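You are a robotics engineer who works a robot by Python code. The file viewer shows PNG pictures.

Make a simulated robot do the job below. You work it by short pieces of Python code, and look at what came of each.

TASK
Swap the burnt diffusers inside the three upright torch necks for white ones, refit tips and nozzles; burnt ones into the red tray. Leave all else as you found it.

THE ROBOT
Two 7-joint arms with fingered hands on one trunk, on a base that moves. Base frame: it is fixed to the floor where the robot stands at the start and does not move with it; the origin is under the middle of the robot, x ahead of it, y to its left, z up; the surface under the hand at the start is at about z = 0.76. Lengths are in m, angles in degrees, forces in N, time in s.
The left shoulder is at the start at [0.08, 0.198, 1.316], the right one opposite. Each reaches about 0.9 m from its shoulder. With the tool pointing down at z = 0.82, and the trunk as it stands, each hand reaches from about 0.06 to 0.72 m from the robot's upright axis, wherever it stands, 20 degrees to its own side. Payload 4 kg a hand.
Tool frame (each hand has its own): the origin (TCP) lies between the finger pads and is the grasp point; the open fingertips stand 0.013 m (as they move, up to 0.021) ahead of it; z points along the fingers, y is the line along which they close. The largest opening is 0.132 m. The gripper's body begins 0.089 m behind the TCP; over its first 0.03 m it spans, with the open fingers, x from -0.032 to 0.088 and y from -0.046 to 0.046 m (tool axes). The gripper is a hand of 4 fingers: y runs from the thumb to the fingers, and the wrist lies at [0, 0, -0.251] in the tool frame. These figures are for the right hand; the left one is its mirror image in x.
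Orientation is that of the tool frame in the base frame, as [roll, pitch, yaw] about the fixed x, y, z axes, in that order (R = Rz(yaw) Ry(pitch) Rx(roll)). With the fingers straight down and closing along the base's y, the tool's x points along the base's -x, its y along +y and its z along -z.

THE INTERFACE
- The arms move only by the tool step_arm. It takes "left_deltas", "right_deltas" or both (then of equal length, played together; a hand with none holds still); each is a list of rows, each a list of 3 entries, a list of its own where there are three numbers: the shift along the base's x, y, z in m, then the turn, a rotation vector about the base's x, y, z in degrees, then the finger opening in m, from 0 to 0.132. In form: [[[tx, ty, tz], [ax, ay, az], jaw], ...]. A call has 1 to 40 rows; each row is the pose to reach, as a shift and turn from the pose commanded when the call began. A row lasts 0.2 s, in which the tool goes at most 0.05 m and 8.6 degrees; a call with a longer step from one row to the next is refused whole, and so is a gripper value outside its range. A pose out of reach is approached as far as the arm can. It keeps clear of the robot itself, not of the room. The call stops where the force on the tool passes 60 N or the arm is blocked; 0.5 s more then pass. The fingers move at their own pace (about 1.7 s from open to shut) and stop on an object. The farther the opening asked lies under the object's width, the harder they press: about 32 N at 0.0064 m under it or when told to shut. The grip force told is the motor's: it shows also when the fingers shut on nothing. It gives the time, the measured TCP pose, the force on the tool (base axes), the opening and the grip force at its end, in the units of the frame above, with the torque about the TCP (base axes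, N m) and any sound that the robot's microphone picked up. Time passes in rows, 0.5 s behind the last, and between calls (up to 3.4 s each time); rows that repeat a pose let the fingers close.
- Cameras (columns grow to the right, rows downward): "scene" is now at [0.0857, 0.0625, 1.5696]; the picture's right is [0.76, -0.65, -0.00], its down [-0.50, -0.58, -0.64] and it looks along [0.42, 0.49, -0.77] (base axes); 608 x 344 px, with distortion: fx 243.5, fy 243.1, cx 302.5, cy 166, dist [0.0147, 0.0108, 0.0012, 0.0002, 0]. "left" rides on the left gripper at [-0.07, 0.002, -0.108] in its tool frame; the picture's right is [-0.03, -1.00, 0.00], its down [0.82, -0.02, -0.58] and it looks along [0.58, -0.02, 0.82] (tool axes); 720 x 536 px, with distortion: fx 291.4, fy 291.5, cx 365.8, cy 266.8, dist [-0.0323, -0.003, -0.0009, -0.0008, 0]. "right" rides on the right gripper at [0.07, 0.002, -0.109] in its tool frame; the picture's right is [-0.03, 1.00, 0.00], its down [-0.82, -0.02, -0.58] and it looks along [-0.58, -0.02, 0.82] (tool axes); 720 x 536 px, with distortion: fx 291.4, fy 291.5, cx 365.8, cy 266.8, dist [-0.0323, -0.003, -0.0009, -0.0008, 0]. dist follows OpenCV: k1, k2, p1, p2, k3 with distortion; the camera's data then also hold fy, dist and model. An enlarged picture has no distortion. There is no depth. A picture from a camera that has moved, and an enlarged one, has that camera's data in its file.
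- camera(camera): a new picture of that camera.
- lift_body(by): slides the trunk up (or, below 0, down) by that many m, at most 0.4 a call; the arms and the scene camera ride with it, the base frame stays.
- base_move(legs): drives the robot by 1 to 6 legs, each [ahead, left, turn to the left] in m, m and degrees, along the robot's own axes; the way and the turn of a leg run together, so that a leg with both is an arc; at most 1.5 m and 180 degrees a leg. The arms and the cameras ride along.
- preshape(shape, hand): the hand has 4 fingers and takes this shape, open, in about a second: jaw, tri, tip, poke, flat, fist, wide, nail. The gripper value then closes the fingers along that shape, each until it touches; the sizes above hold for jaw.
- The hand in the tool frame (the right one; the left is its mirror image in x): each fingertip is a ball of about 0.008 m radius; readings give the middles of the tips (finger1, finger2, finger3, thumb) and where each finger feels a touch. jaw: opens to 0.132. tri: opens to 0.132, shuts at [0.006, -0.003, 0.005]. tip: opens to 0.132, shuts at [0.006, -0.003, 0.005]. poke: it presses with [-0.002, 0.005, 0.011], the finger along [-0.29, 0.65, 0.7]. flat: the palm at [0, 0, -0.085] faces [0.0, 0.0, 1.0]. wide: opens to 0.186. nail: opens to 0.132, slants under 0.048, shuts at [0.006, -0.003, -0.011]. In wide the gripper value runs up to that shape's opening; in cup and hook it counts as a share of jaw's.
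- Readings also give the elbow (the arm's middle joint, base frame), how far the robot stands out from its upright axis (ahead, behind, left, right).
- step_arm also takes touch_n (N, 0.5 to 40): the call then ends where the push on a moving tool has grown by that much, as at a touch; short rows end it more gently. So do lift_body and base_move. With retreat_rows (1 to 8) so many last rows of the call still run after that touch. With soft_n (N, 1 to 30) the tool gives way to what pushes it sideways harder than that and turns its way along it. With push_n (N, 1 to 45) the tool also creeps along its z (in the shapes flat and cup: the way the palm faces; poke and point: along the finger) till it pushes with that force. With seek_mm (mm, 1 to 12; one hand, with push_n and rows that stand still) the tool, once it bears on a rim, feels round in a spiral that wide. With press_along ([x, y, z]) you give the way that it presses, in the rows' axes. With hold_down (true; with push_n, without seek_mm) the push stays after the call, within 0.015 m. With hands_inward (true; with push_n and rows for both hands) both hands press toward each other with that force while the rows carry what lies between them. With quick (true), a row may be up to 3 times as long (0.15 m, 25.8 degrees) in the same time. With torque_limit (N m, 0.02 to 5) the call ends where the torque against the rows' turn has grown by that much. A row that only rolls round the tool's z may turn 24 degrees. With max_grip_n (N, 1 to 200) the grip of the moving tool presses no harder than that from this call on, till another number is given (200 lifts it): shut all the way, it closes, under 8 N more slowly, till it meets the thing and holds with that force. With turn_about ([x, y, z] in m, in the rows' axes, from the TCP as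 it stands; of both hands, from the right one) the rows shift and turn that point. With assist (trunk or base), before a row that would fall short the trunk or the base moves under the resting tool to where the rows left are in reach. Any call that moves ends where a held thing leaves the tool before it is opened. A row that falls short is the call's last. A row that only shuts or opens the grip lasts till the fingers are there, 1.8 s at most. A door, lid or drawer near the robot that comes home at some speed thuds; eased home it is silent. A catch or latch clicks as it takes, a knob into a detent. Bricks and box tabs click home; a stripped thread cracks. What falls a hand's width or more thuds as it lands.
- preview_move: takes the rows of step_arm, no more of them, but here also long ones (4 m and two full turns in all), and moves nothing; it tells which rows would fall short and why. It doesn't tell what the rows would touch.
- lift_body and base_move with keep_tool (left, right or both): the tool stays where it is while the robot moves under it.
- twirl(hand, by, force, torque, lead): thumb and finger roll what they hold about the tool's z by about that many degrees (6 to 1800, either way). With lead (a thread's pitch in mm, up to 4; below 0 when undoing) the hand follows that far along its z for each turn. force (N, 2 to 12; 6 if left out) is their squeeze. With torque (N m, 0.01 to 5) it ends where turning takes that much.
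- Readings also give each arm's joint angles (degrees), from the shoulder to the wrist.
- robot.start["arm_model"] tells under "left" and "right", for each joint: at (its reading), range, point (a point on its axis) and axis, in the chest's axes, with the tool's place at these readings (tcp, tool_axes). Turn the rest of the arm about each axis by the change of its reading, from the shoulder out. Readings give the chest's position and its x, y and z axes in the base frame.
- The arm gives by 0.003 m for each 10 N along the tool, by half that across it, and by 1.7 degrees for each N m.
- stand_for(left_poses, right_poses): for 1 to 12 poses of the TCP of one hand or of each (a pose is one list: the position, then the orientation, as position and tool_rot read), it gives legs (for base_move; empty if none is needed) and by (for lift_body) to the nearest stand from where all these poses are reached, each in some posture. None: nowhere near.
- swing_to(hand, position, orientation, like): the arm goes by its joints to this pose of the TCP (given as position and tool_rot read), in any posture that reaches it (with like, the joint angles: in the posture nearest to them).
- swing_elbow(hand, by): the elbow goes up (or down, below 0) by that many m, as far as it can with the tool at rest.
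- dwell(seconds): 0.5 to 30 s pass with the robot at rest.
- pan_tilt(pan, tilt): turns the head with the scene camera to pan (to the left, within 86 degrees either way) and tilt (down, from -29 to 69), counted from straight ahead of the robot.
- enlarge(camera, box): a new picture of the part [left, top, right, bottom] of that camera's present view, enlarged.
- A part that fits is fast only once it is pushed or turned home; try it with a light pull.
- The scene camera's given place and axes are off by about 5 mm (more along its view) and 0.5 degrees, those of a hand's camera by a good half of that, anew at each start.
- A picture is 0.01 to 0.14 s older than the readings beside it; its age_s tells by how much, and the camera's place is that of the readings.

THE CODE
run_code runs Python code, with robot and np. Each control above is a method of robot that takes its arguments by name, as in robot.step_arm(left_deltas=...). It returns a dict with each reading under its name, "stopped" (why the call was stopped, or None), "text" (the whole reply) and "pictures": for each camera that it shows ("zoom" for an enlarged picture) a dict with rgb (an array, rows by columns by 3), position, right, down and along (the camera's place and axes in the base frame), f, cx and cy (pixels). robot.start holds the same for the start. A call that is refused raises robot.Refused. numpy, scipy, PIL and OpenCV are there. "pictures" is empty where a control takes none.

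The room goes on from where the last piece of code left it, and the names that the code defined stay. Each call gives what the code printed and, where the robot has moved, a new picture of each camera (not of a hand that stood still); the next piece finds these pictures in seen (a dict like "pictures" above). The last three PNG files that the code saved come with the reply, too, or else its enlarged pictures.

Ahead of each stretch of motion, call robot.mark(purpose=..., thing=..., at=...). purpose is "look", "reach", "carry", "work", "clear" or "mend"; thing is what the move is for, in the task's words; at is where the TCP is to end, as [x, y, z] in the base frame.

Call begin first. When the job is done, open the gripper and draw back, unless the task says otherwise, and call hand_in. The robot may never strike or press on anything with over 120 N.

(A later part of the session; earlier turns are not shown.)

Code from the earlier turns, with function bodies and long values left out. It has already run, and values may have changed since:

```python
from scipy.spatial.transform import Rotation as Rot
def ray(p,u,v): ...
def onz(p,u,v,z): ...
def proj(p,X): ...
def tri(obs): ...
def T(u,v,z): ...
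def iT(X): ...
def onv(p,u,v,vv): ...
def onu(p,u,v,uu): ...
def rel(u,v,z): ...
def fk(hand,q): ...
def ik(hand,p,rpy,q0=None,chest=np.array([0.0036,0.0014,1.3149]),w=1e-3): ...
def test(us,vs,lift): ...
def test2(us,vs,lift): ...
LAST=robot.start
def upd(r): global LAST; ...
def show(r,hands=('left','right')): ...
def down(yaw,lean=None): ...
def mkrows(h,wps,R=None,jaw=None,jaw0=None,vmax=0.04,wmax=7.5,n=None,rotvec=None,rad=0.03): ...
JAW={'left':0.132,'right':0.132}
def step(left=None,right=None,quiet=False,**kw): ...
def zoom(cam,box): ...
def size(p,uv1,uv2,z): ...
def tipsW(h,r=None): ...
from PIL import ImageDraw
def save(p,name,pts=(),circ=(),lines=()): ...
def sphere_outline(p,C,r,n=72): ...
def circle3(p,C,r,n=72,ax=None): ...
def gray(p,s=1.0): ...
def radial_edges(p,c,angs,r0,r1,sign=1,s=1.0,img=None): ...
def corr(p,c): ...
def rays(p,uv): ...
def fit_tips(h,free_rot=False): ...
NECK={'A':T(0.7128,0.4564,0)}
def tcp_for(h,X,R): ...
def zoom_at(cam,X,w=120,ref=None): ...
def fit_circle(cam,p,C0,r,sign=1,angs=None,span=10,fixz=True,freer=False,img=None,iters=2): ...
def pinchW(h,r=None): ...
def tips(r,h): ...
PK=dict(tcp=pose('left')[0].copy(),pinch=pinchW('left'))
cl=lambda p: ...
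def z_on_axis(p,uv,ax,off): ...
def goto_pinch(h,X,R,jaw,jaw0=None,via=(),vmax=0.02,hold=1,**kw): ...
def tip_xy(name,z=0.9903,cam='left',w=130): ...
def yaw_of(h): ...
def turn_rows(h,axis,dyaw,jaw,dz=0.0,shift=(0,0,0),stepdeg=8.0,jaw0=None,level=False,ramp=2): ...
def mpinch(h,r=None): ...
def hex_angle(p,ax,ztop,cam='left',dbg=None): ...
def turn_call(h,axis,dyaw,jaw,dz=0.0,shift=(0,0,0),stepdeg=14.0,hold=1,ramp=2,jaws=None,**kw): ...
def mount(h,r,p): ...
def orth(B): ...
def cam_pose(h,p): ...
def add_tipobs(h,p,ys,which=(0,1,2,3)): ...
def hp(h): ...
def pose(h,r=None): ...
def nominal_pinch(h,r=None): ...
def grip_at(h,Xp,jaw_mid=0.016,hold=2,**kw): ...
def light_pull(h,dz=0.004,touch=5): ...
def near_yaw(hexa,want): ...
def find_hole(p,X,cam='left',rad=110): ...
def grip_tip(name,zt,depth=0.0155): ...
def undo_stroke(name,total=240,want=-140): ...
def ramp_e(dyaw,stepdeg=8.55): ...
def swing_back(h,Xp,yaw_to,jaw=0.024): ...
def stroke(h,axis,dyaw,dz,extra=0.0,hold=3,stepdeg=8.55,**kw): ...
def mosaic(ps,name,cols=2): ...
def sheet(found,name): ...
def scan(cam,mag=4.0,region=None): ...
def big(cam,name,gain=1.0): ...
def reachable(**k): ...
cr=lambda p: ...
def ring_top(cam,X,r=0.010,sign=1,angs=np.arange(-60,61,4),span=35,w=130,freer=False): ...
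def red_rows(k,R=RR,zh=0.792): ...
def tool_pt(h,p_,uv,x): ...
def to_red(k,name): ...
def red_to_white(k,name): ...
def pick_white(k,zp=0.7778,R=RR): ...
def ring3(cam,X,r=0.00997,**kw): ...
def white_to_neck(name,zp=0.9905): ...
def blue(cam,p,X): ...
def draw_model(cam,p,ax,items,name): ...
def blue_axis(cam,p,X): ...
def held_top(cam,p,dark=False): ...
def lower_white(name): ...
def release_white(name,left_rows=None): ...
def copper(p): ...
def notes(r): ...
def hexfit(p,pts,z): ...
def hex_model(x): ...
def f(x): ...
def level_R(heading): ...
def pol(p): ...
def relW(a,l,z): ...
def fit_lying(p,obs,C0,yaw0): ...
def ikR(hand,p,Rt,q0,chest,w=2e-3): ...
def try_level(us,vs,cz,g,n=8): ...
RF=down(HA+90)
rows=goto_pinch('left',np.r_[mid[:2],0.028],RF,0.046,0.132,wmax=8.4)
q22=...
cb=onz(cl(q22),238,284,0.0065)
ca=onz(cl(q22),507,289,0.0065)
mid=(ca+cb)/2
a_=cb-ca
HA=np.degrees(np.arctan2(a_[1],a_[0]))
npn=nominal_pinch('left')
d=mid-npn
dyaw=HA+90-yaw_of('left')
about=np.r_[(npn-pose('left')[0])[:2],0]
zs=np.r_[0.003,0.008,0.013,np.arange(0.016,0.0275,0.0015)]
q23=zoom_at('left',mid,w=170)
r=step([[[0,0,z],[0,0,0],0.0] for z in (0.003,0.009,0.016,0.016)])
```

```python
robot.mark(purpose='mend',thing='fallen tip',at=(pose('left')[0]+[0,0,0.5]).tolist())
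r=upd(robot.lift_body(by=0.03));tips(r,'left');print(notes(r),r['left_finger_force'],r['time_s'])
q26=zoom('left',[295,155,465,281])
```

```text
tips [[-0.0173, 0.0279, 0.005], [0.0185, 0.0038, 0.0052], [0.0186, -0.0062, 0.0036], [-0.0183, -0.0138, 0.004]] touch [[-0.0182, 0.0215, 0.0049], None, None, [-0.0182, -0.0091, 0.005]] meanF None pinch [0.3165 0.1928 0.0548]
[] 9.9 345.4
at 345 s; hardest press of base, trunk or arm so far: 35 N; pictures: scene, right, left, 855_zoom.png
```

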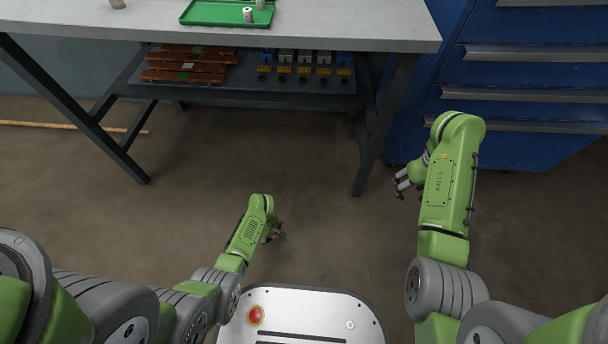

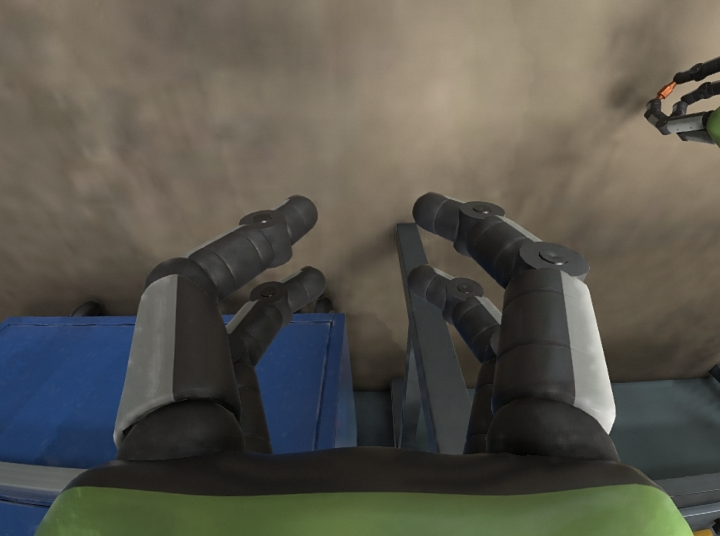

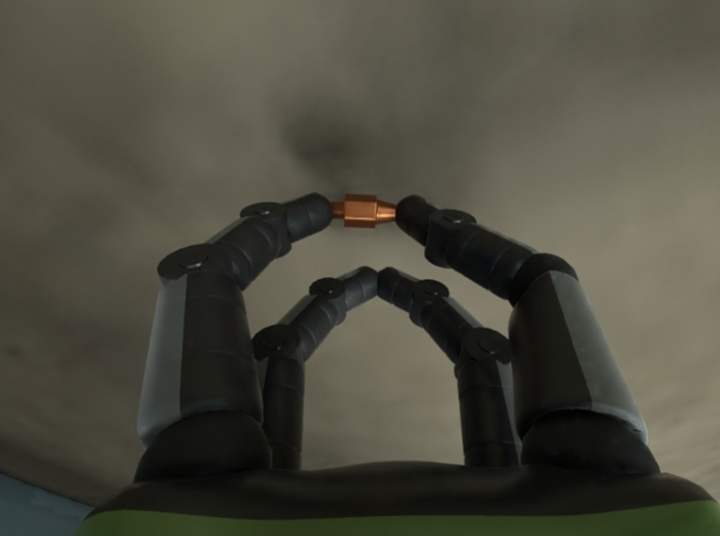

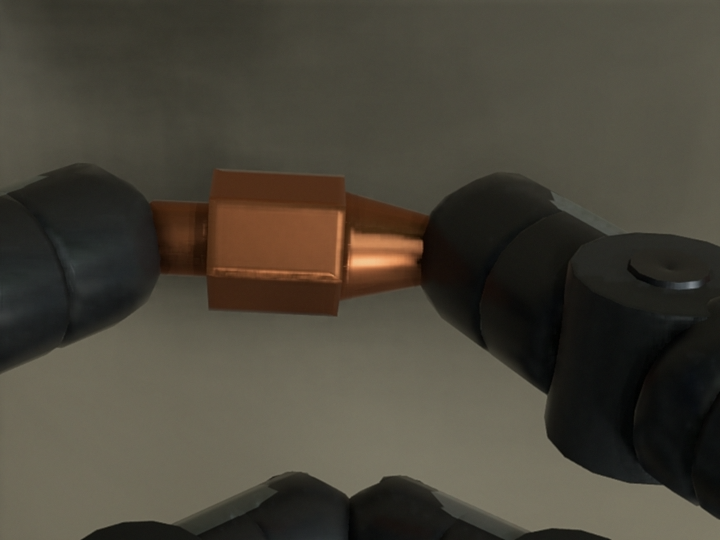

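```python
r=upd(robot.lift_body(by=0.4));tips(r,'left');print(notes(r),r['left_finger_force'],r['time_s'])
q27=zoom('left',[295,155,465,281])
```

```text
tips [[-0.0173, 0.0279, 0.005], [0.0185, 0.0038, 0.0052], [0.0186, -0.0062, 0.0036], [-0.018, -0.0137, 0.0046]] touch [[-0.0182, 0.0219, 0.0052], None, None, [-0.018, -0.0081, 0.0041]] meanF None pinch [0.3168 0.1943 0.4543]
[] 9.5 350.7
at 351 s; hardest press of base, trunk or arm so far: 35 N; pictures: scene, right, left, 858_zoom.png
```

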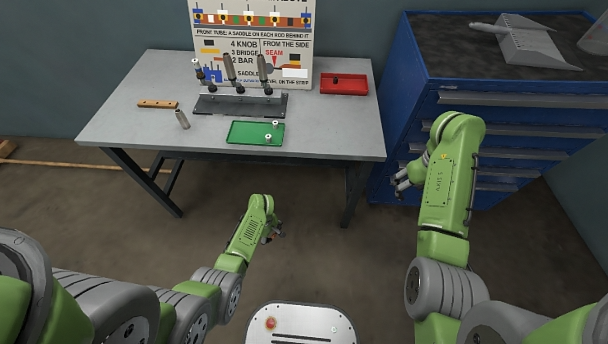

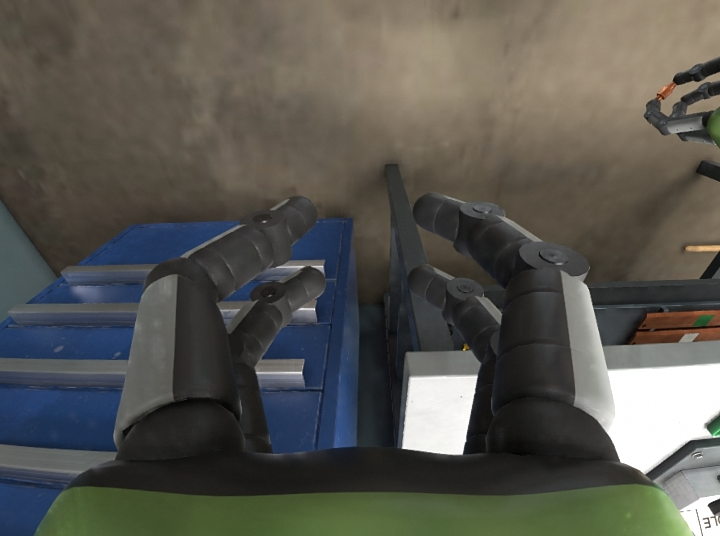

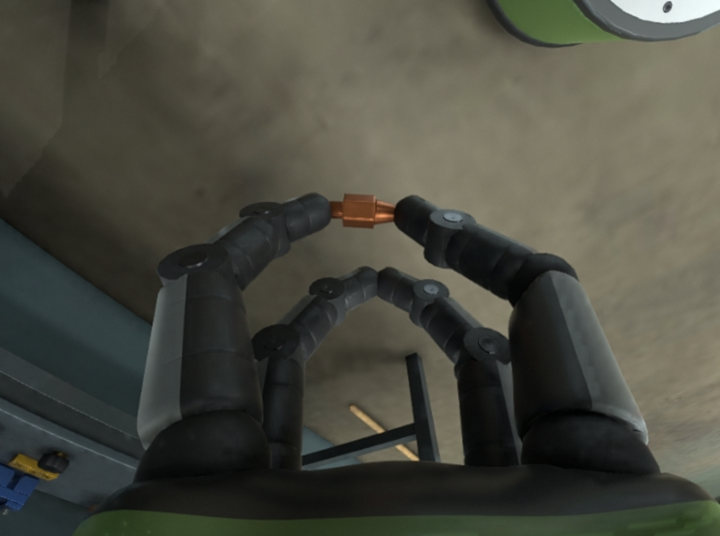

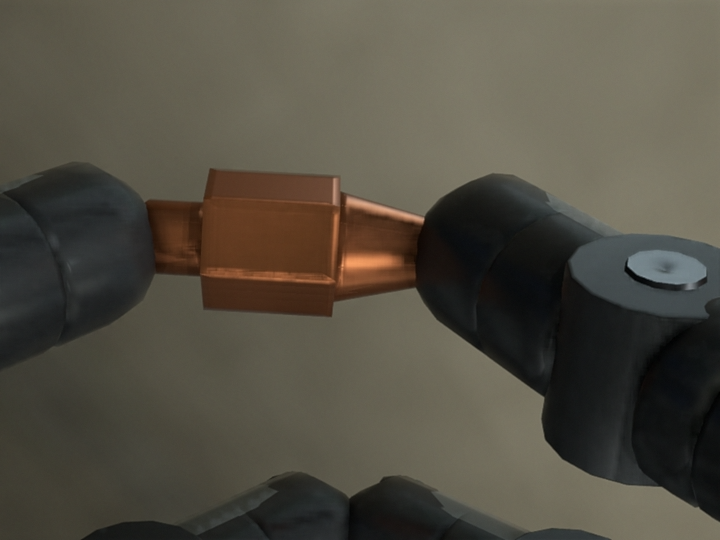

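```python
LAY=T(0.595,0.44,0);RLAY=down(19-68)
robot.mark(purpose='mend',thing='fallen tip',at=tcp_for('left',LAY+[0,0,0.769],RLAY).tolist())
r=upd(robot.lift_body(by=1.255-LAST['chest position'][2]));print(notes(r),r['left_finger_force'])
assert not r['stopped']
STAND=T(0.08,0.21,0)
x,y,h_=LAST['robot x, y, heading'];b0=np.array([x,y,0]);dh=19-h_;Rb=Rot.from_euler('z',-dh,degrees=True)
tg=b0+Rb.apply(tcp_for('left',LAY+[0,0,0.855],RLAY)-STAND)
rows=mkrows('left',[tg],R=Rb*RLAY,jaw=0.0,vmax=0.035,wmax=8.0)
assert reachable(left_deltas=rows)
r=step(rows);tips(r,'left');print(notes(r),r['left_joint angles'],iT(pose('right')[0]))
assert not r['stopped']
d=Rot.from_euler('z',-(h_+dh/2),degrees=True).apply(STAND-b0)
r=upd(robot.base_move(legs=[[float(d[0]),float(d[1]),float(dh)]]));print(notes(r),r['robot x, y, heading']);tips(r,'left')
q28=zoom('left',[295,155,465,281])
```

```text
[] 9.7
t 357.5 stopped None
  left [0.2941 0.3782 0.8611] [179.8, 0.0, -50.2] F [0.2, -0.4, 0.0] M [-0.02, -0.02, 0.04] open 0.0139 grip 9.9
  tips [[-0.0173, 0.0279, 0.005], [0.0185, 0.0038, 0.0052], [0.0186, -0.0062, 0.0036], [-0.018, -0.0137, 0.0046]] touch [[-0.0174, 0.0224, 0.0052], None, None, [-0.0177, -0.008, 0.004]] meanF None pinch [0.3883 0.2758 0.8563]
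[] [1.8, -7.5, 64.1, 56.6, 118.5, 149.8, -41.1] [ 0.3508 -0.2356  0.8826]
[] [0.0134, 0.2258, 19.2]
  tips [[-0.0173, 0.0279, 0.005], [0.0185, 0.0038, 0.0052], [0.0186, -0.0062, 0.0036], [-0.018, -0.0137, 0.0046]] touch [[-0.0181, 0.0227, 0.006], None, None, [-0.0182, -0.008, 0.0036]] meanF None pinch [0.5846 0.4343 0.8556]
at 360 s; hardest press of base, trunk or arm so far: 35 N; pictures: scene, right, left, 866_zoom.png
```

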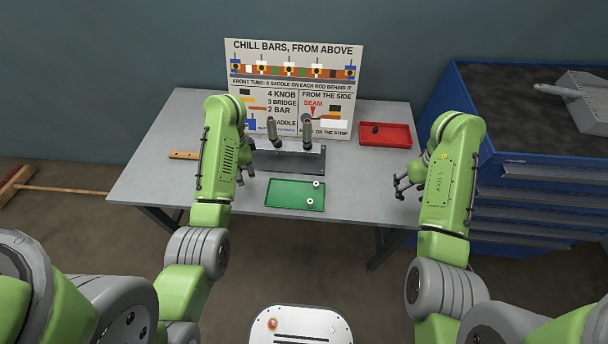

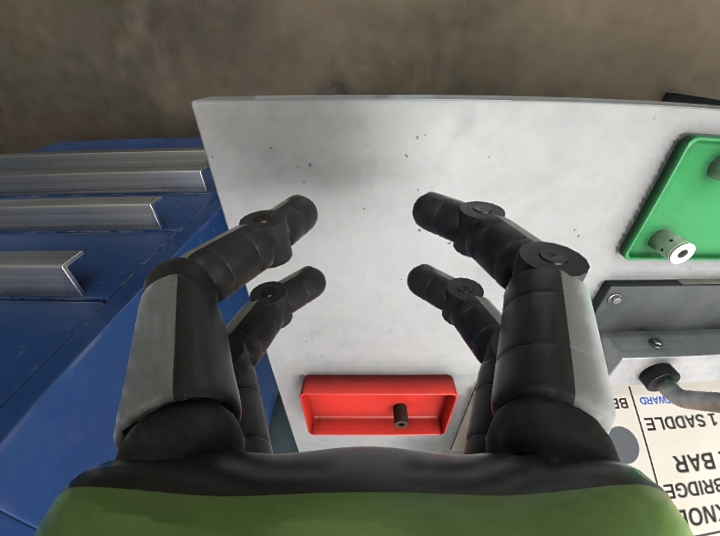

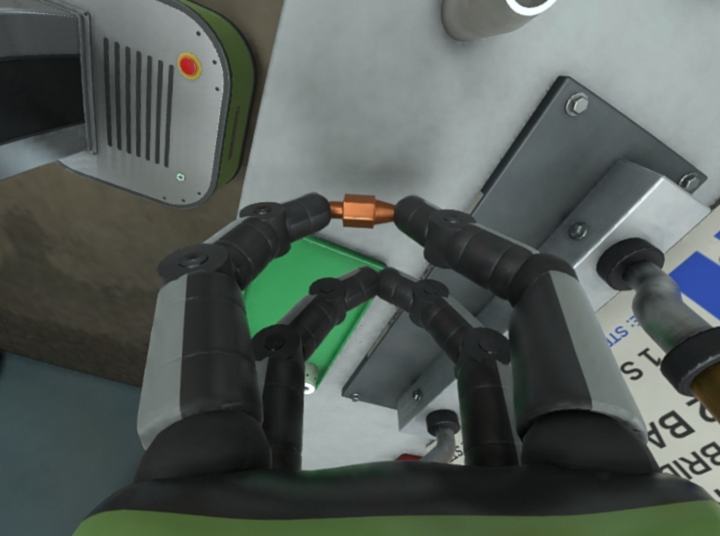

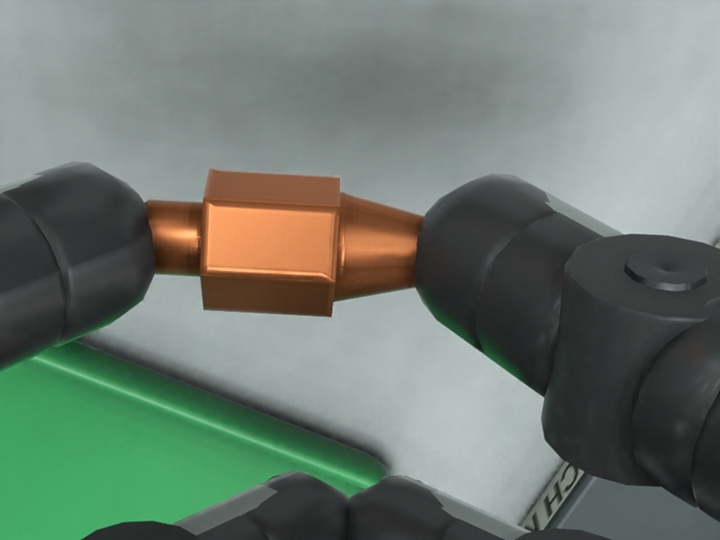

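```python
import inspect
from PIL import Image
a=robot.camera(camera='left')['pictures']['left'];Image.fromarray(a['rgb']).save('l.png')
b=robot.camera(camera='scene')['pictures']['scene'];Image.fromarray(b['rgb']).resize((1216,688)).save('s.png')
print(LAY,iT(LAY),RLAY.as_euler('xyz',degrees=True))
```

```text
[0.4193 0.6097 0.    ] [0.595 0.44  0.   ] [180.   0. -49.]
at 360 s; hardest press of base, trunk or arm so far: 35 N; pictures: l.png, s.png
```

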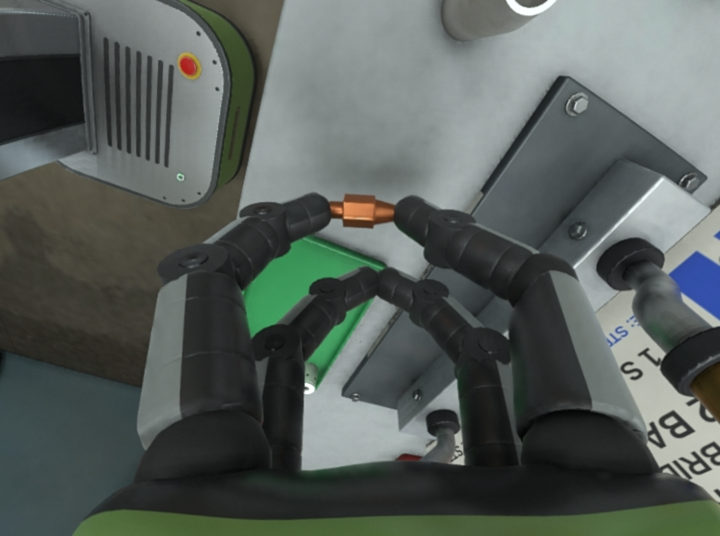

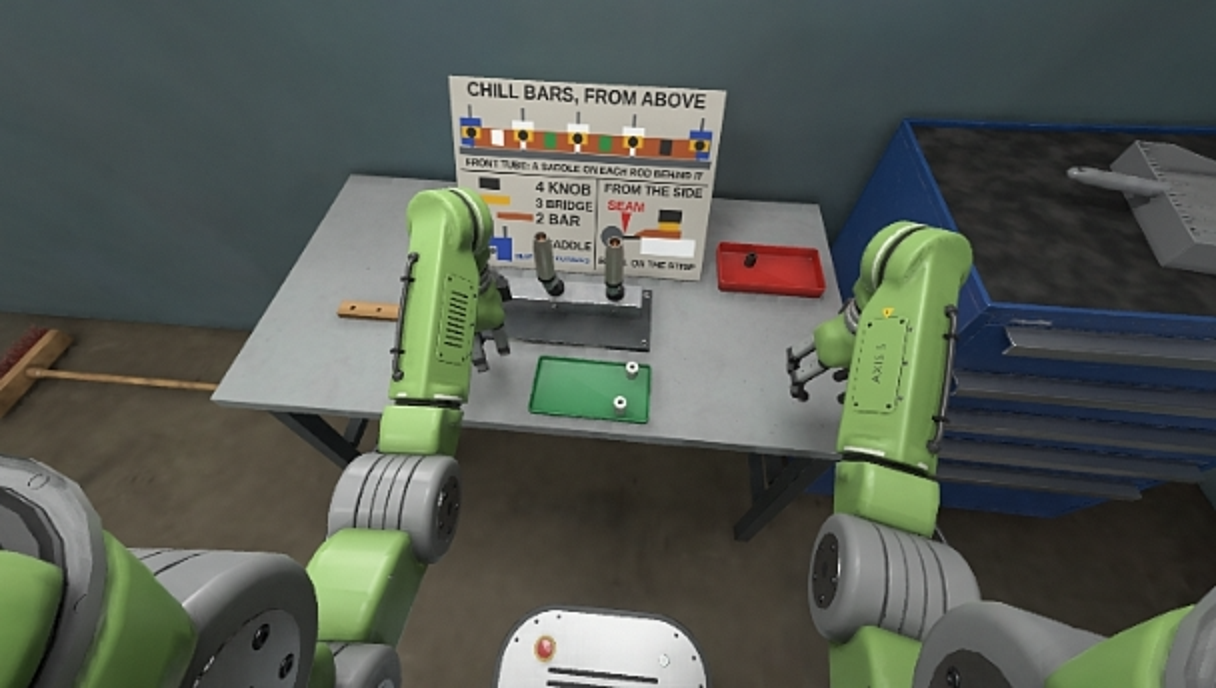

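```python
p=cl(a);t0,R0=pose('left')
def on_tool_x(p,u,v,x,t0=t0,R0=R0):
    o,d=ray(p,u,v);o=R0.inv().apply(o-t0);d=R0.inv().apply(d);return o+d*(x-o[0])/d[0]
for nm,(u,v),x in [('knuckle1 L',(190,262),-0.029),('knuckle2 L',(260,211),-0.027),('outer L',(160,270),-0.02),('outer L base',(140,420),-0.02),('knuckle1 R',(532,266),-0.029),('knuckle2 R',(452,216),-0.027),('outer R',(575,270),-0.02),('outer R base',(645,420),-0.02)]:
    print(nm,np.round(on_tool_x(p,u,v,x),4))
for nm,(u,v),z in [('nozzle base',(470,22),0.76),('plate corner',(565,78),0.768),('plate front',(482,193),0.768),('tray corner',(385,265),0.775),('tray',(310,238),0.775)]:
    print(nm,iT(onz(p,u,v,z)))
print(iT(PK) if np.ndim(PK) else PK)
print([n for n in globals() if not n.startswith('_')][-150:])
```

```text
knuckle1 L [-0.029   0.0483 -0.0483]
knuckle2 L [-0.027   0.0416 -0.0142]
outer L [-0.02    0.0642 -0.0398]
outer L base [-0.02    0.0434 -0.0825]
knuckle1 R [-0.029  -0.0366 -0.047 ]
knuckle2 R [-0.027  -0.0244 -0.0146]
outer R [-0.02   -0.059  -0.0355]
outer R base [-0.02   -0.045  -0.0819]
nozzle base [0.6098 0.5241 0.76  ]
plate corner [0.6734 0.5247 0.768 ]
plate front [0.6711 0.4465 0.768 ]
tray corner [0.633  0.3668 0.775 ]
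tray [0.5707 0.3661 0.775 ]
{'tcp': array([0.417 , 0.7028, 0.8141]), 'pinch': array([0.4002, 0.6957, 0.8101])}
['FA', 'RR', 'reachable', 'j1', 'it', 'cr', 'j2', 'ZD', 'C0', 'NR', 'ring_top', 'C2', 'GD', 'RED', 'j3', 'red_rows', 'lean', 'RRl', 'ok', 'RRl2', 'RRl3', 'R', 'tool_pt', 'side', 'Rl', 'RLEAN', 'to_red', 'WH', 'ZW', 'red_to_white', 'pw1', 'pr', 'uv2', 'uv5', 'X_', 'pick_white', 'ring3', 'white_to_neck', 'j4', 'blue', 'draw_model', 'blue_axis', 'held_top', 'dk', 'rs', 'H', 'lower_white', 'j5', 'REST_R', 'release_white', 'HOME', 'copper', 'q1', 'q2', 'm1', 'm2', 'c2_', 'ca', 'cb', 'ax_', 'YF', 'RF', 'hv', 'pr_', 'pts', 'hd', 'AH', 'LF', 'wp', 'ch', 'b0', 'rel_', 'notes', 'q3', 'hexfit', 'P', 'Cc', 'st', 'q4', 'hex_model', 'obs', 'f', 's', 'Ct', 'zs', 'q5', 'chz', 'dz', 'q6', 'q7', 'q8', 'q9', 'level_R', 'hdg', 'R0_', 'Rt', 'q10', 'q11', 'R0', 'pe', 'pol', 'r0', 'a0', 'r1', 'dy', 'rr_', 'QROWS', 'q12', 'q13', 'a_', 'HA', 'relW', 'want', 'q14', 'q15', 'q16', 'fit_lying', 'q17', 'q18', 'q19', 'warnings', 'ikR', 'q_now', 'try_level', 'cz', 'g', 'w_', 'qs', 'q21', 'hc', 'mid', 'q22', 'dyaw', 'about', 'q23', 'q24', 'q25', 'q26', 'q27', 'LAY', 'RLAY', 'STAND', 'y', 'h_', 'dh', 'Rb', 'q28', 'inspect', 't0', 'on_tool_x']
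at 360 s; hardest press of base, trunk or arm so far: 35 N; pictures: none, as the robot has not moved
```

```python
RLAY=down(-36);LAY=T(0.584,0.439)
robot.mark(purpose='mend',thing='tip of the left torch neck',at=tcp_for('left',LAY+[0,0,0.768],RLAY).tolist())
rows=goto_pinch('left',LAY+[0,0,0.776],RLAY,0.0,vmax=0.022,hold=0)
if reachable(left_deltas=rows):
    r=step(left=rows);tips(r,'left')
    r=step(left=[[[0,0,-0.002*i],[0,0,0],0.0] for i in range(1,7)],touch_n=2);tips(r,'left');print(iT(nominal_pinch('left')))
```

```text
Traceback (most recent call last):
  File "code123", line 1, in <module>
    RLAY=down(-36);LAY=T(0.584,0.439)
                       ~^^^^^^^^^^^^^
TypeError: T() missing 1 required positional argument: 'z'
at 360 s; hardest press of base, trunk or arm so far: 35 N; pictures: none, as the robot has not moved
```

```python
RLAY=down(-36);LAY=T(0.584,0.439,0)
robot.mark(purpose='mend',thing='tip of the left torch neck',at=tcp_for('left',LAY+[0,0,0.768],RLAY).tolist())
rows=goto_pinch('left',LAY+[0,0,0.776],RLAY,0.0,vmax=0.022,hold=0)
if reachable(left_deltas=rows):
    r=step(left=rows);tips(r,'left')
    r=step(left=[[[0,0,-0.002*i],[0,0,0],0.0] for i in range(1,7)],touch_n=2);tips(r,'left');print(iT(nominal_pinch('left')))
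```

```text
t 361.4 stopped None
  left [0.4237 0.5922 0.7834] [-179.9, -0.2, -35.7] F [0.1, 0.3, -0.8] M [0.02, -0.01, 0.0] open 0.0138 grip 10.0
  tips [[-0.0173, 0.0279, 0.005], [0.0185, 0.0038, 0.0052], [0.0186, -0.0062, 0.0036], [-0.018, -0.0137, 0.0046]] touch [[-0.0179, 0.0221, 0.0048], None, None, [-0.0174, -0.0083, 0.0044]] meanF None pinch [0.5774 0.4323 0.7785]
t 363.2 stopped stopped in row 6 (left hand): the force on the tool changed by as much as was asked; the commanded pose now lies on the row's line, as far along as the tool got
  left [0.4256 0.5941 0.7744] [-179.9, -0.1, -35.8] F [0.4, -0.5, 0.0] M [0.02, 0.05, 0.01] open 0.0137 grip 10.0
  tips [[-0.0173, 0.0279, 0.005], [0.0185, 0.0038, 0.0052], [0.0186, -0.0062, 0.0036], [-0.018, -0.0143, 0.0051]] touch [[-0.0186, 0.021, 0.005], None, None, [-0.0181, -0.0096, 0.0055]] meanF None pinch [0.5801 0.4337 0.7693]
[0.5841 0.4381 0.7695]
at 363 s; hardest press of base, trunk or arm so far: 35 N; pictures: scene, left
```

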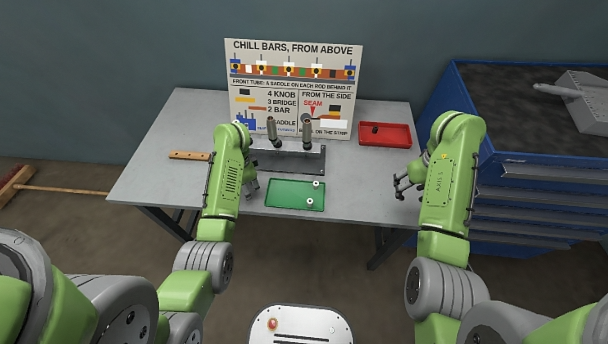

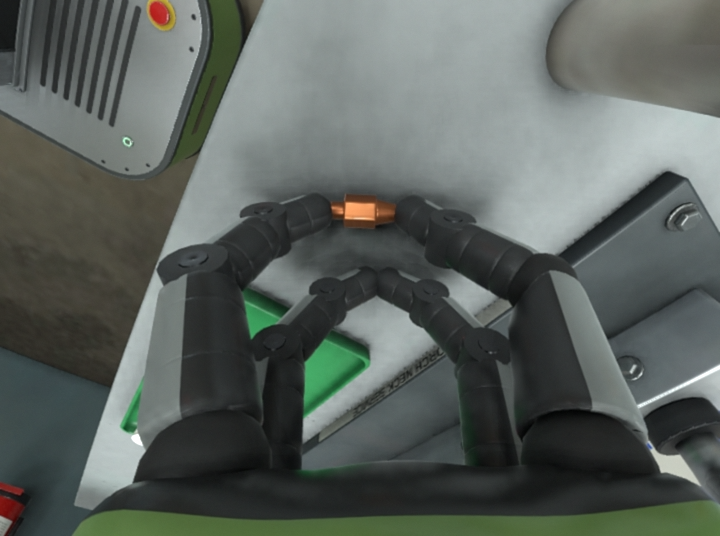

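```python
P0=nominal_pinch('left')
r=step(left=[[[0,0,0],[0,0,0],0.050],[[0,0,0],[0,0,0],0.050],[[0,0,0.006],[0,0,0],0.050],[[0,0,0.016],[0,0,0],0.050]]);tips(r,'left')
p=zoom_at('left',P0+[0,0,-0.002],w=160);m,c=copper(p);print(iT(onz(cl(p),*c,0.767)));save(p,'z.png',[c])
```

```text
t 365.5 stopped None
  left [0.4242 0.594  0.7918] [-179.8, -0.1, -35.8] F [0.3, 0.4, -0.3] M [-0.02, 0.04, 0.03] open 0.0513 grip 0.1
  tips [[-0.0183, 0.0337, 0.0054], [0.0187, 0.0331, 0.0044], [0.0178, -0.0333, 0.0049], [-0.0175, -0.0322, 0.0049]] touch None meanF None pinch [0.5836 0.4377 0.7866]
[0.5793 0.4356 0.767 ]
at 365 s; hardest press of base, trunk or arm so far: 35 N; pictures: scene, left, z.png
```

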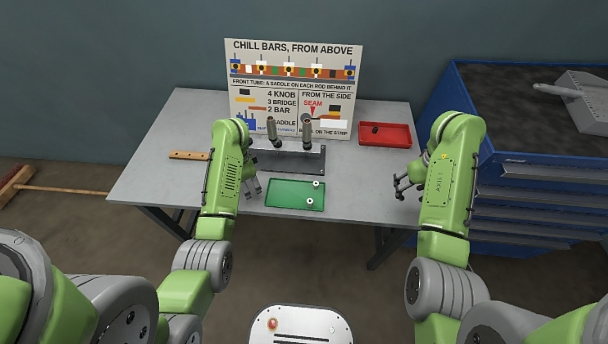

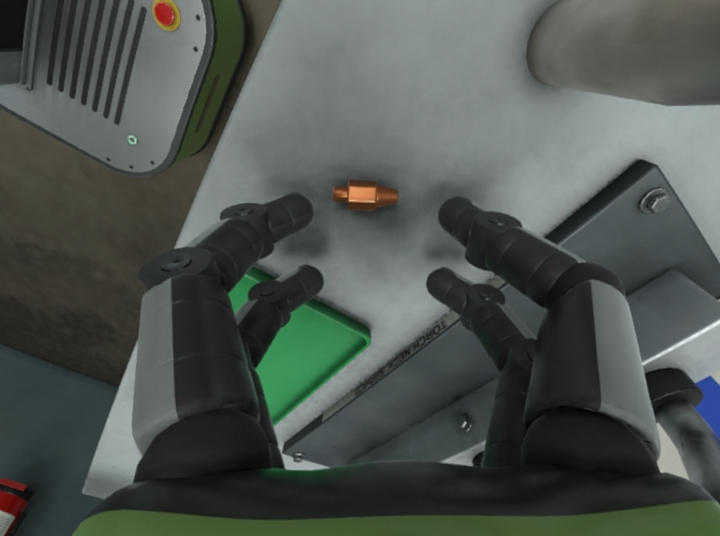

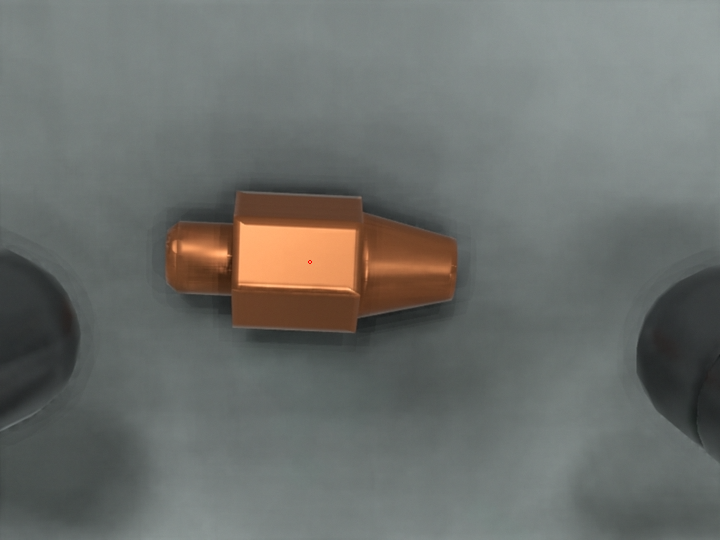

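```python
pz=p
S_=onz(cl(pz),167,258,0.767);K_=onz(cl(pz),457,270,0.767);Hc=onz(cl(pz),297,262,0.767)
print(iT(S_),iT(K_),iT(Hc),np.linalg.norm(K_-S_),np.degrees(np.arctan2(*(K_-S_)[1::-1])))
ims=[]
for n in ['q17','q18','q19','q21','q22','q23','q24','q25','q26']:
    q=globals()[n]
    try:
        im=Image.fromarray(np.asarray(q['rgb']).astype(np.uint8)).resize((480,360));ImageDraw.Draw(im).text((5,5),n,fill=(255,255,0));ims.append(im)
    except Exception as e: print(n,type(q),e)
S=Image.new('RGB',(1440,1080))
for i,im in enumerate(ims): S.paste(im,(480*(i%3),360*(i//3)))
S.save('sheet.png')
```

```text
[0.567  0.4271 0.767 ] [0.5922 0.4442 0.767 ] [0.5782 0.4349 0.767 ] 0.03045997050243146 53.184935853892114
at 365 s; hardest press of base, trunk or arm so far: 35 N; pictures: sheet.png
```

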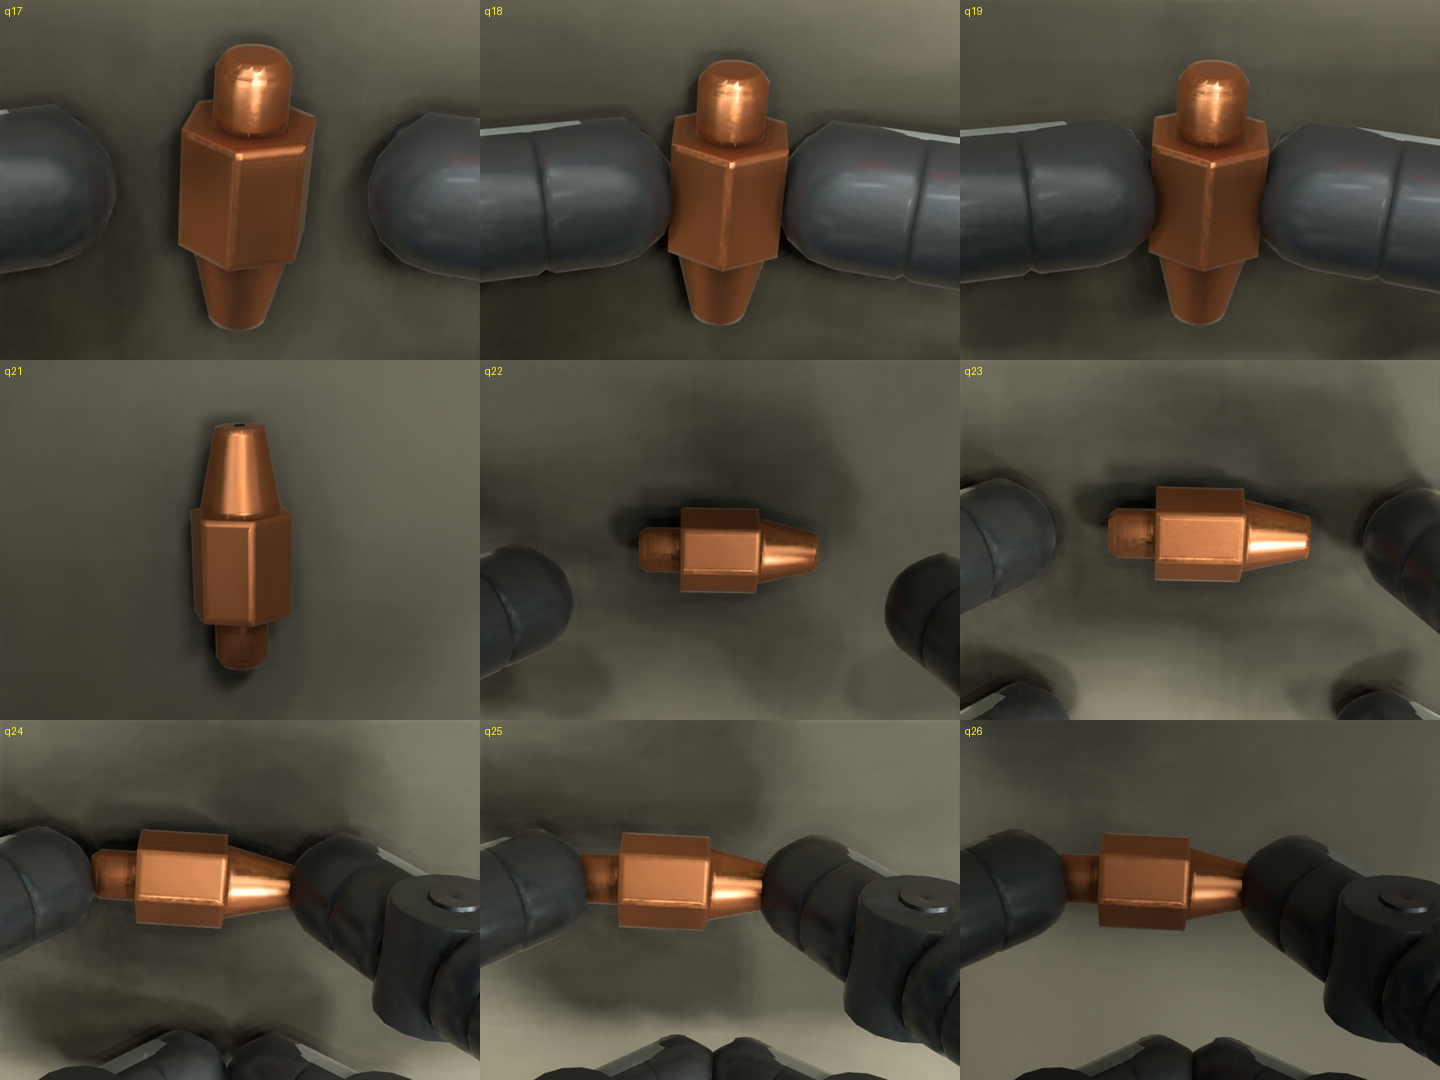

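```python
TIPYAW=53.2;RP=down(TIPYAW)
robot.mark(purpose='mend',thing='tip of the left torch neck',at=tcp_for('left',np.r_[Hc[:2],0.768],RP).tolist())
rows=goto_pinch('left',np.r_[Hc[:2],0.805],RP,0.06,jaw0=0.05,hold=0,wmax=8.4)
if reachable(left_deltas=rows):
    r=step(left=rows)
    r=upd(robot.preshape(shape='nail',hand='left'));JAW['left']=r['left_opening'];tips(r,'left');print(r['left_joint angles'],r['left_opening'])
```

```text
t 368.6 stopped None
  left [0.4156 0.6139 0.8106] [-179.8, 0.1, 52.9] F [-0.7, -0.7, 0.8] M [0.01, 0.0, -0.02] open 0.0592 grip 0.1
  tips [[-0.0177, 0.0729, 0.0062], [0.0185, 0.0732, 0.0065], [0.0186, -0.0726, 0.0058], [-0.018, -0.0738, 0.0058]] touch None meanF None pinch [0.5776 0.4356 0.8044]
[5.1, 1.3, 35.9, 75.9, 118.7, 149.2, 57.3] 0.131
at 370 s; hardest press of base, trunk or arm so far: 35 N; pictures: scene, left
```

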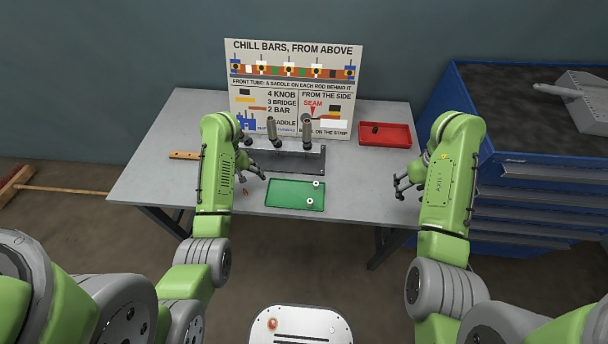

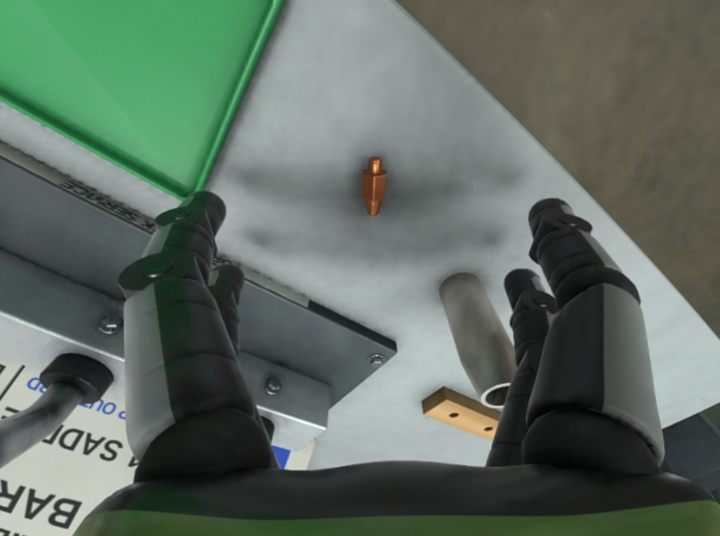

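```python
PL=np.array([-0.018,0,-0.011])
pz=zoom_at('left',Hc,w=120);m,c=copper(pz);save(pz,'z.png',[c,proj(cl(pz),Hc)[0],proj(cl(pz),S_)[0],proj(cl(pz),K_)[0]])
print(iT(onz(cl(pz),*c,0.767)))
def to_neck_rows(name,heading,zhex=0.9875,jaw=0.0):
    Rl=level_R(heading);X=NECK[name]+[0,0,zhex]
    p0,R0=pose('left');P0=nominal_pinch('left');hv=np.array([np.cos(np.radians(heading)),np.sin(np.radians(heading)),0])
    via1=np.r_[P0[:2],0.90];via2=X-0.06*hv+[0,0,0.008]
    # path of the pinch, turned about the pinch
    from scipy.interpolate import splprep
    P=np.array([P0,via1,via2,X]);n=17
    t=np.linspace(0,1,400)[:,None];B=(1-t)**3*P[0]+3*t*(1-t)**2*P[1]+3*t*t*(1-t)*P[2]+t**3*P[3]
    s=np.r_[0,np.cumsum(np.linalg.norm(np.diff(B,axis=0),axis=1))];s/=s[-1]
    rv=(Rl*R0.inv()).as_rotvec();rows=[]
    for i in range(1,n+1):
        x=i/n;e=x*x*(3-2*x)*0.6+0.4*x
        er=np.clip((x-0.06)/0.84,0,1);er=er*er*(3-2*er)*0.4+0.6*er
        Pp=np.array([np.interp(e,s,B[:,j]) for j in range(3)]);Ri=Rot.from_rotvec(rv*er)*R0
        rows.append([(Pp-Ri.apply(PL)-p0).tolist(),np.degrees(rv*er).tolist(),jaw])
    return rows
rows=to_neck_rows('A',53.2,jaw=0.131)
print(np.round([np.linalg.norm(np.subtract(b[1],a[1])) for a,b in zip(rows,rows[1:])],1),np.round([np.linalg.norm(np.subtract(b[0],a[0])) for a,b in zip(rows,rows[1:])],3))
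pv=robot.preview_move(left_deltas=rows);print(pv['text'])
```

```text
[0.5783 0.4362 0.767 ]
[4.2 5.2 6.  6.6 7.  7.4 7.5 7.6 7.4 7.2 6.7 6.2 5.5 4.6 1.2 0. ] [0.011 0.014 0.016 0.018 0.019 0.02  0.02  0.02  0.019 0.018 0.017 0.015 0.013 0.011 0.009 0.007]
every row is in reach
left fingertips at the last pose, as now bent (base frame): [[0.594, 0.631, 0.988], [0.594, 0.631, 1.024], [0.478, 0.719, 1.024], [0.476, 0.72, 0.988]]
at 370 s; hardest press of base, trunk or arm so far: 35 N; pictures: scene, z.png
```

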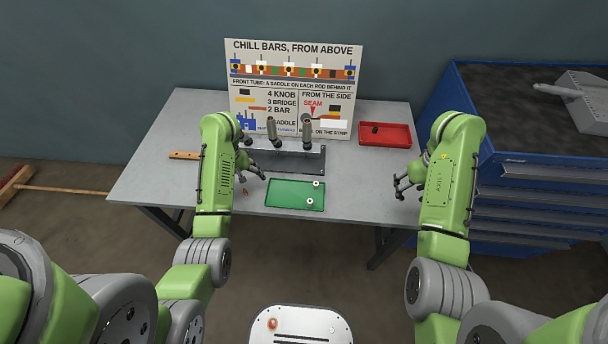

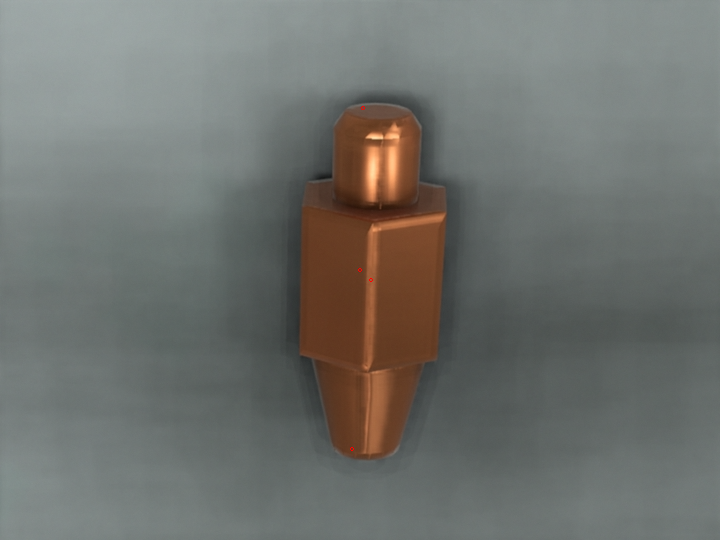

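```python
S_=onz(cl(pz),378,111,0.767);K_=onz(cl(pz),365,450,0.767);Hc=S_+(K_-S_)*15/31;TIPYAW=np.degrees(np.arctan2(*(K_-S_)[1::-1]));print(iT(Hc),TIPYAW,np.linalg.norm(K_-S_))
RP=down(TIPYAW)
tg=tcp_for('left',np.r_[Hc[:2],0.79],RP);tg[2]=0.778
rows=mkrows('left',[tg],R=RP,jaw=0.028,jaw0=0.028,n=7)
rows+=rows[-1:]*2
r=step(left=rows);tips(r,'left')
pz=zoom_at('left',Hc,w=150);save(pz,'z.png',[proj(cl(pz),Hc)[0],proj(cl(pz),S_)[0],proj(cl(pz),K_)[0]])
```

```text
[0.5787 0.4364 0.767 ] 53.022282660325544 0.03034961262228172
t 371.8 stopped None
  left [0.4164 0.6149 0.7787] [179.9, -0.2, 53.2] F [-0.1, 0.1, 0.1] M [-0.02, 0.01, 0.0] open 0.0286 grip 0.1
  tips [[-0.0175, 0.0218, -0.0109], [0.0181, 0.0222, -0.0112], [0.018, -0.0222, -0.0111], [-0.0181, -0.0218, -0.0098]] touch None meanF [0.26, 0.17, 0.29] pinch [0.5791 0.4358 0.789 ]
at 372 s; hardest press of base, trunk or arm so far: 35 N; pictures: scene, left, z.png
```

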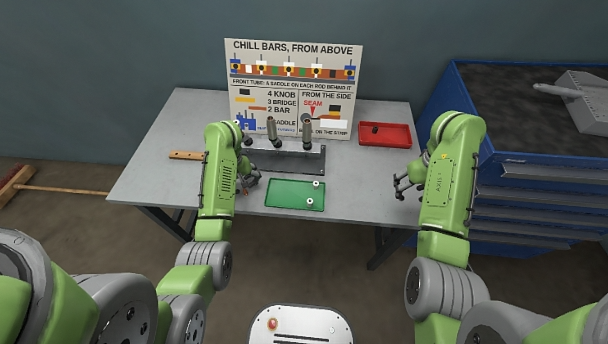

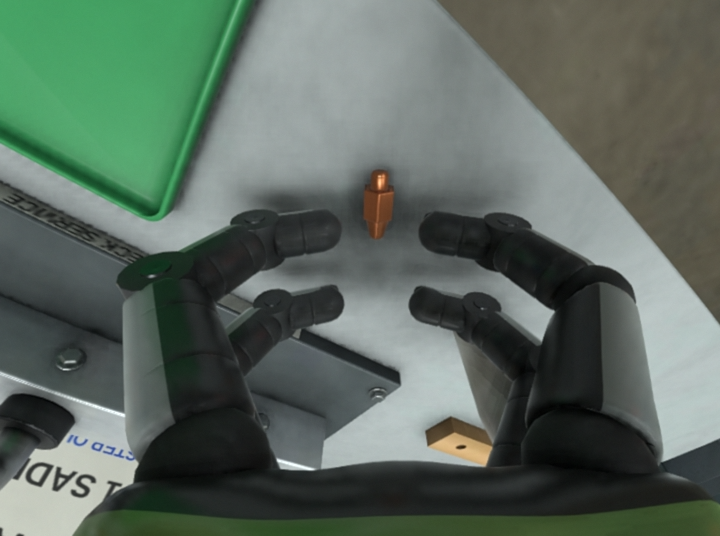

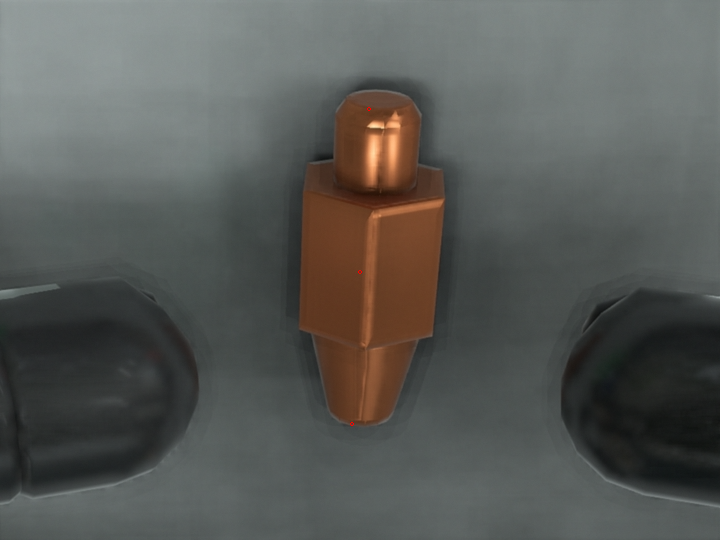

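```python
S_=onz(cl(pz),378,101,0.767);K_=onz(cl(pz),361,417,0.767);Hc=S_+(K_-S_)*15/31;print(iT(Hc),np.degrees(np.arctan2(*(K_-S_)[1::-1])),np.linalg.norm(K_-S_))
d=np.r_[Hc[:2],0.773]-nominal_pinch('left');print(d)
rows=[[(d*t).tolist(),[0,0,0],0.028] for t in (0.3,0.7,1.0)]+[[(d+[0,0,-0.002*i]).tolist(),[0,0,0],0.028] for i in range(1,6)]
r=step(left=rows,touch_n=2.5);tips(r,'left');print(iT(nominal_pinch('left')))
pz=zoom_at('left',Hc,w=150);save(pz,'z.png',[proj(cl(pz),Hc)[0],proj(cl(pz),S_)[0],proj(cl(pz),K_)[0]])
```

```text
[0.5776 0.4367 0.767 ] 53.22521507047545 0.03022882751132141
[-0.0009 -0.001  -0.0153]
t 373.9 stopped stopped in row 8 (left hand): the force on the tool changed by as much as was asked; the commanded pose now lies on the row's line, as far along as the tool got
  left [0.4159 0.6127 0.7573] [179.9, -0.2, 53.2] F [-0.3, -0.2, -0.3] M [0.05, 0.02, 0.01] open 0.0285 grip 0.0
  tips [[-0.0175, 0.0218, -0.0109], [0.0181, 0.0222, -0.0112], [0.018, -0.0222, -0.0111], [-0.0182, -0.0226, -0.0114]] touch None meanF None pinch [0.5777 0.4342 0.7684]
[0.5789 0.4354 0.7681]
at 374 s; hardest press of base, trunk or arm so far: 35 N; pictures: scene, left, z.png
```

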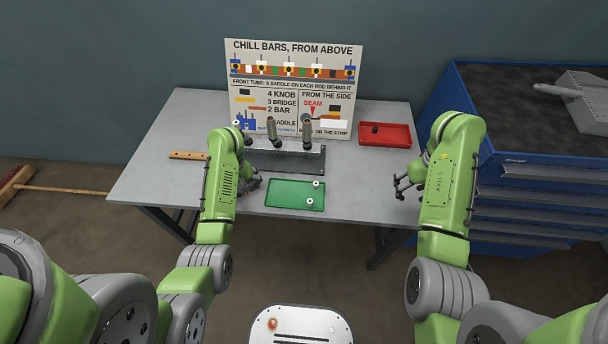

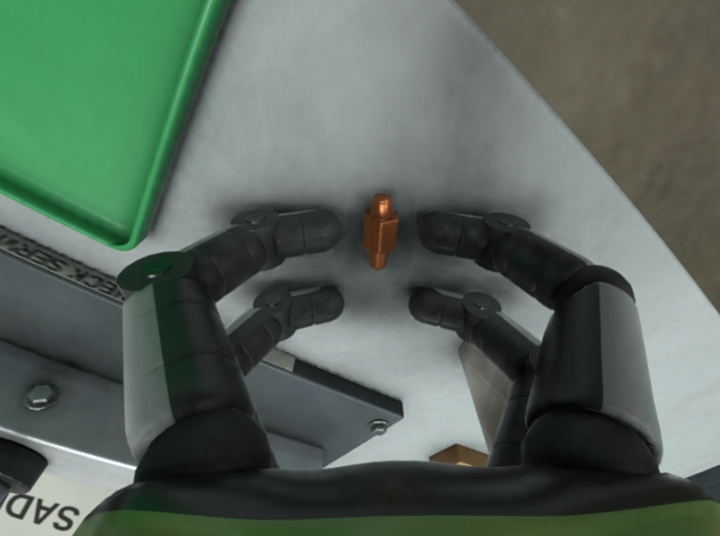

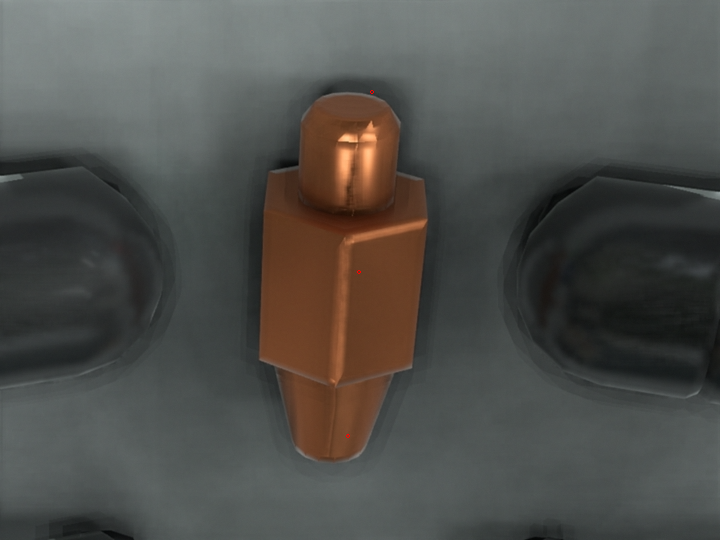

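```python
r=step(left=[[[0,0,0],[0,0,0],0.0]]*5,push_n=3,max_grip_n=10);tips(r,'left')
BOX=[300,170,460,290]
z1=zoom('left',BOX)
r=step(left=[[[0,0,0.004],[0,0,0],0.0],[[0,0,0.010],[0,0,0],0.0],[[0,0,0.010],[0,0,0],0.0]]);tips(r,'left')
z2=zoom('left',BOX)
S=Image.new('RGB',(1440,540));S.paste(Image.fromarray(z1['rgb']),(0,0));S.paste(Image.fromarray(z2['rgb']),(720,0));S.save('z.png')
```

```text
t 376.6 stopped None
  left [0.4167 0.6134 0.7567] [179.9, -0.1, 53.2] F [0.1, 0.3, 1.9] M [-0.05, 0.0, 0.03] open 0.0054 grip 10.0
  tips [[-0.0177, 0.0114, -0.011], [0.0178, 0.0057, -0.0122], [0.0183, -0.0062, -0.0119], [-0.0175, -0.0132, -0.0104]] touch [[-0.0184, 0.0059, -0.0099], None, None, [-0.018, -0.0084, -0.0092]] meanF [0.42, 0.24, 2.63] pinch [0.5786 0.4352 0.7674]
t 377.5 stopped None
  left [0.4158 0.6137 0.765 ] [179.9, -0.2, 53.2] F [0.4, -0.4, 1.0] M [0.01, 0.02, 0.0] open 0.0048 grip 10.1
  tips [[-0.0177, 0.0114, -0.011], [0.0178, 0.0057, -0.0122], [0.0183, -0.0062, -0.0119], [-0.0175, -0.0132, -0.0104]] touch [[-0.0179, 0.0059, -0.0099], None, None, [-0.0177, -0.0083, -0.0095]] meanF None pinch [0.5778 0.4357 0.7756]
at 378 s; hardest press of base, trunk or arm so far: 35 N; pictures: scene, left, z.png
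```

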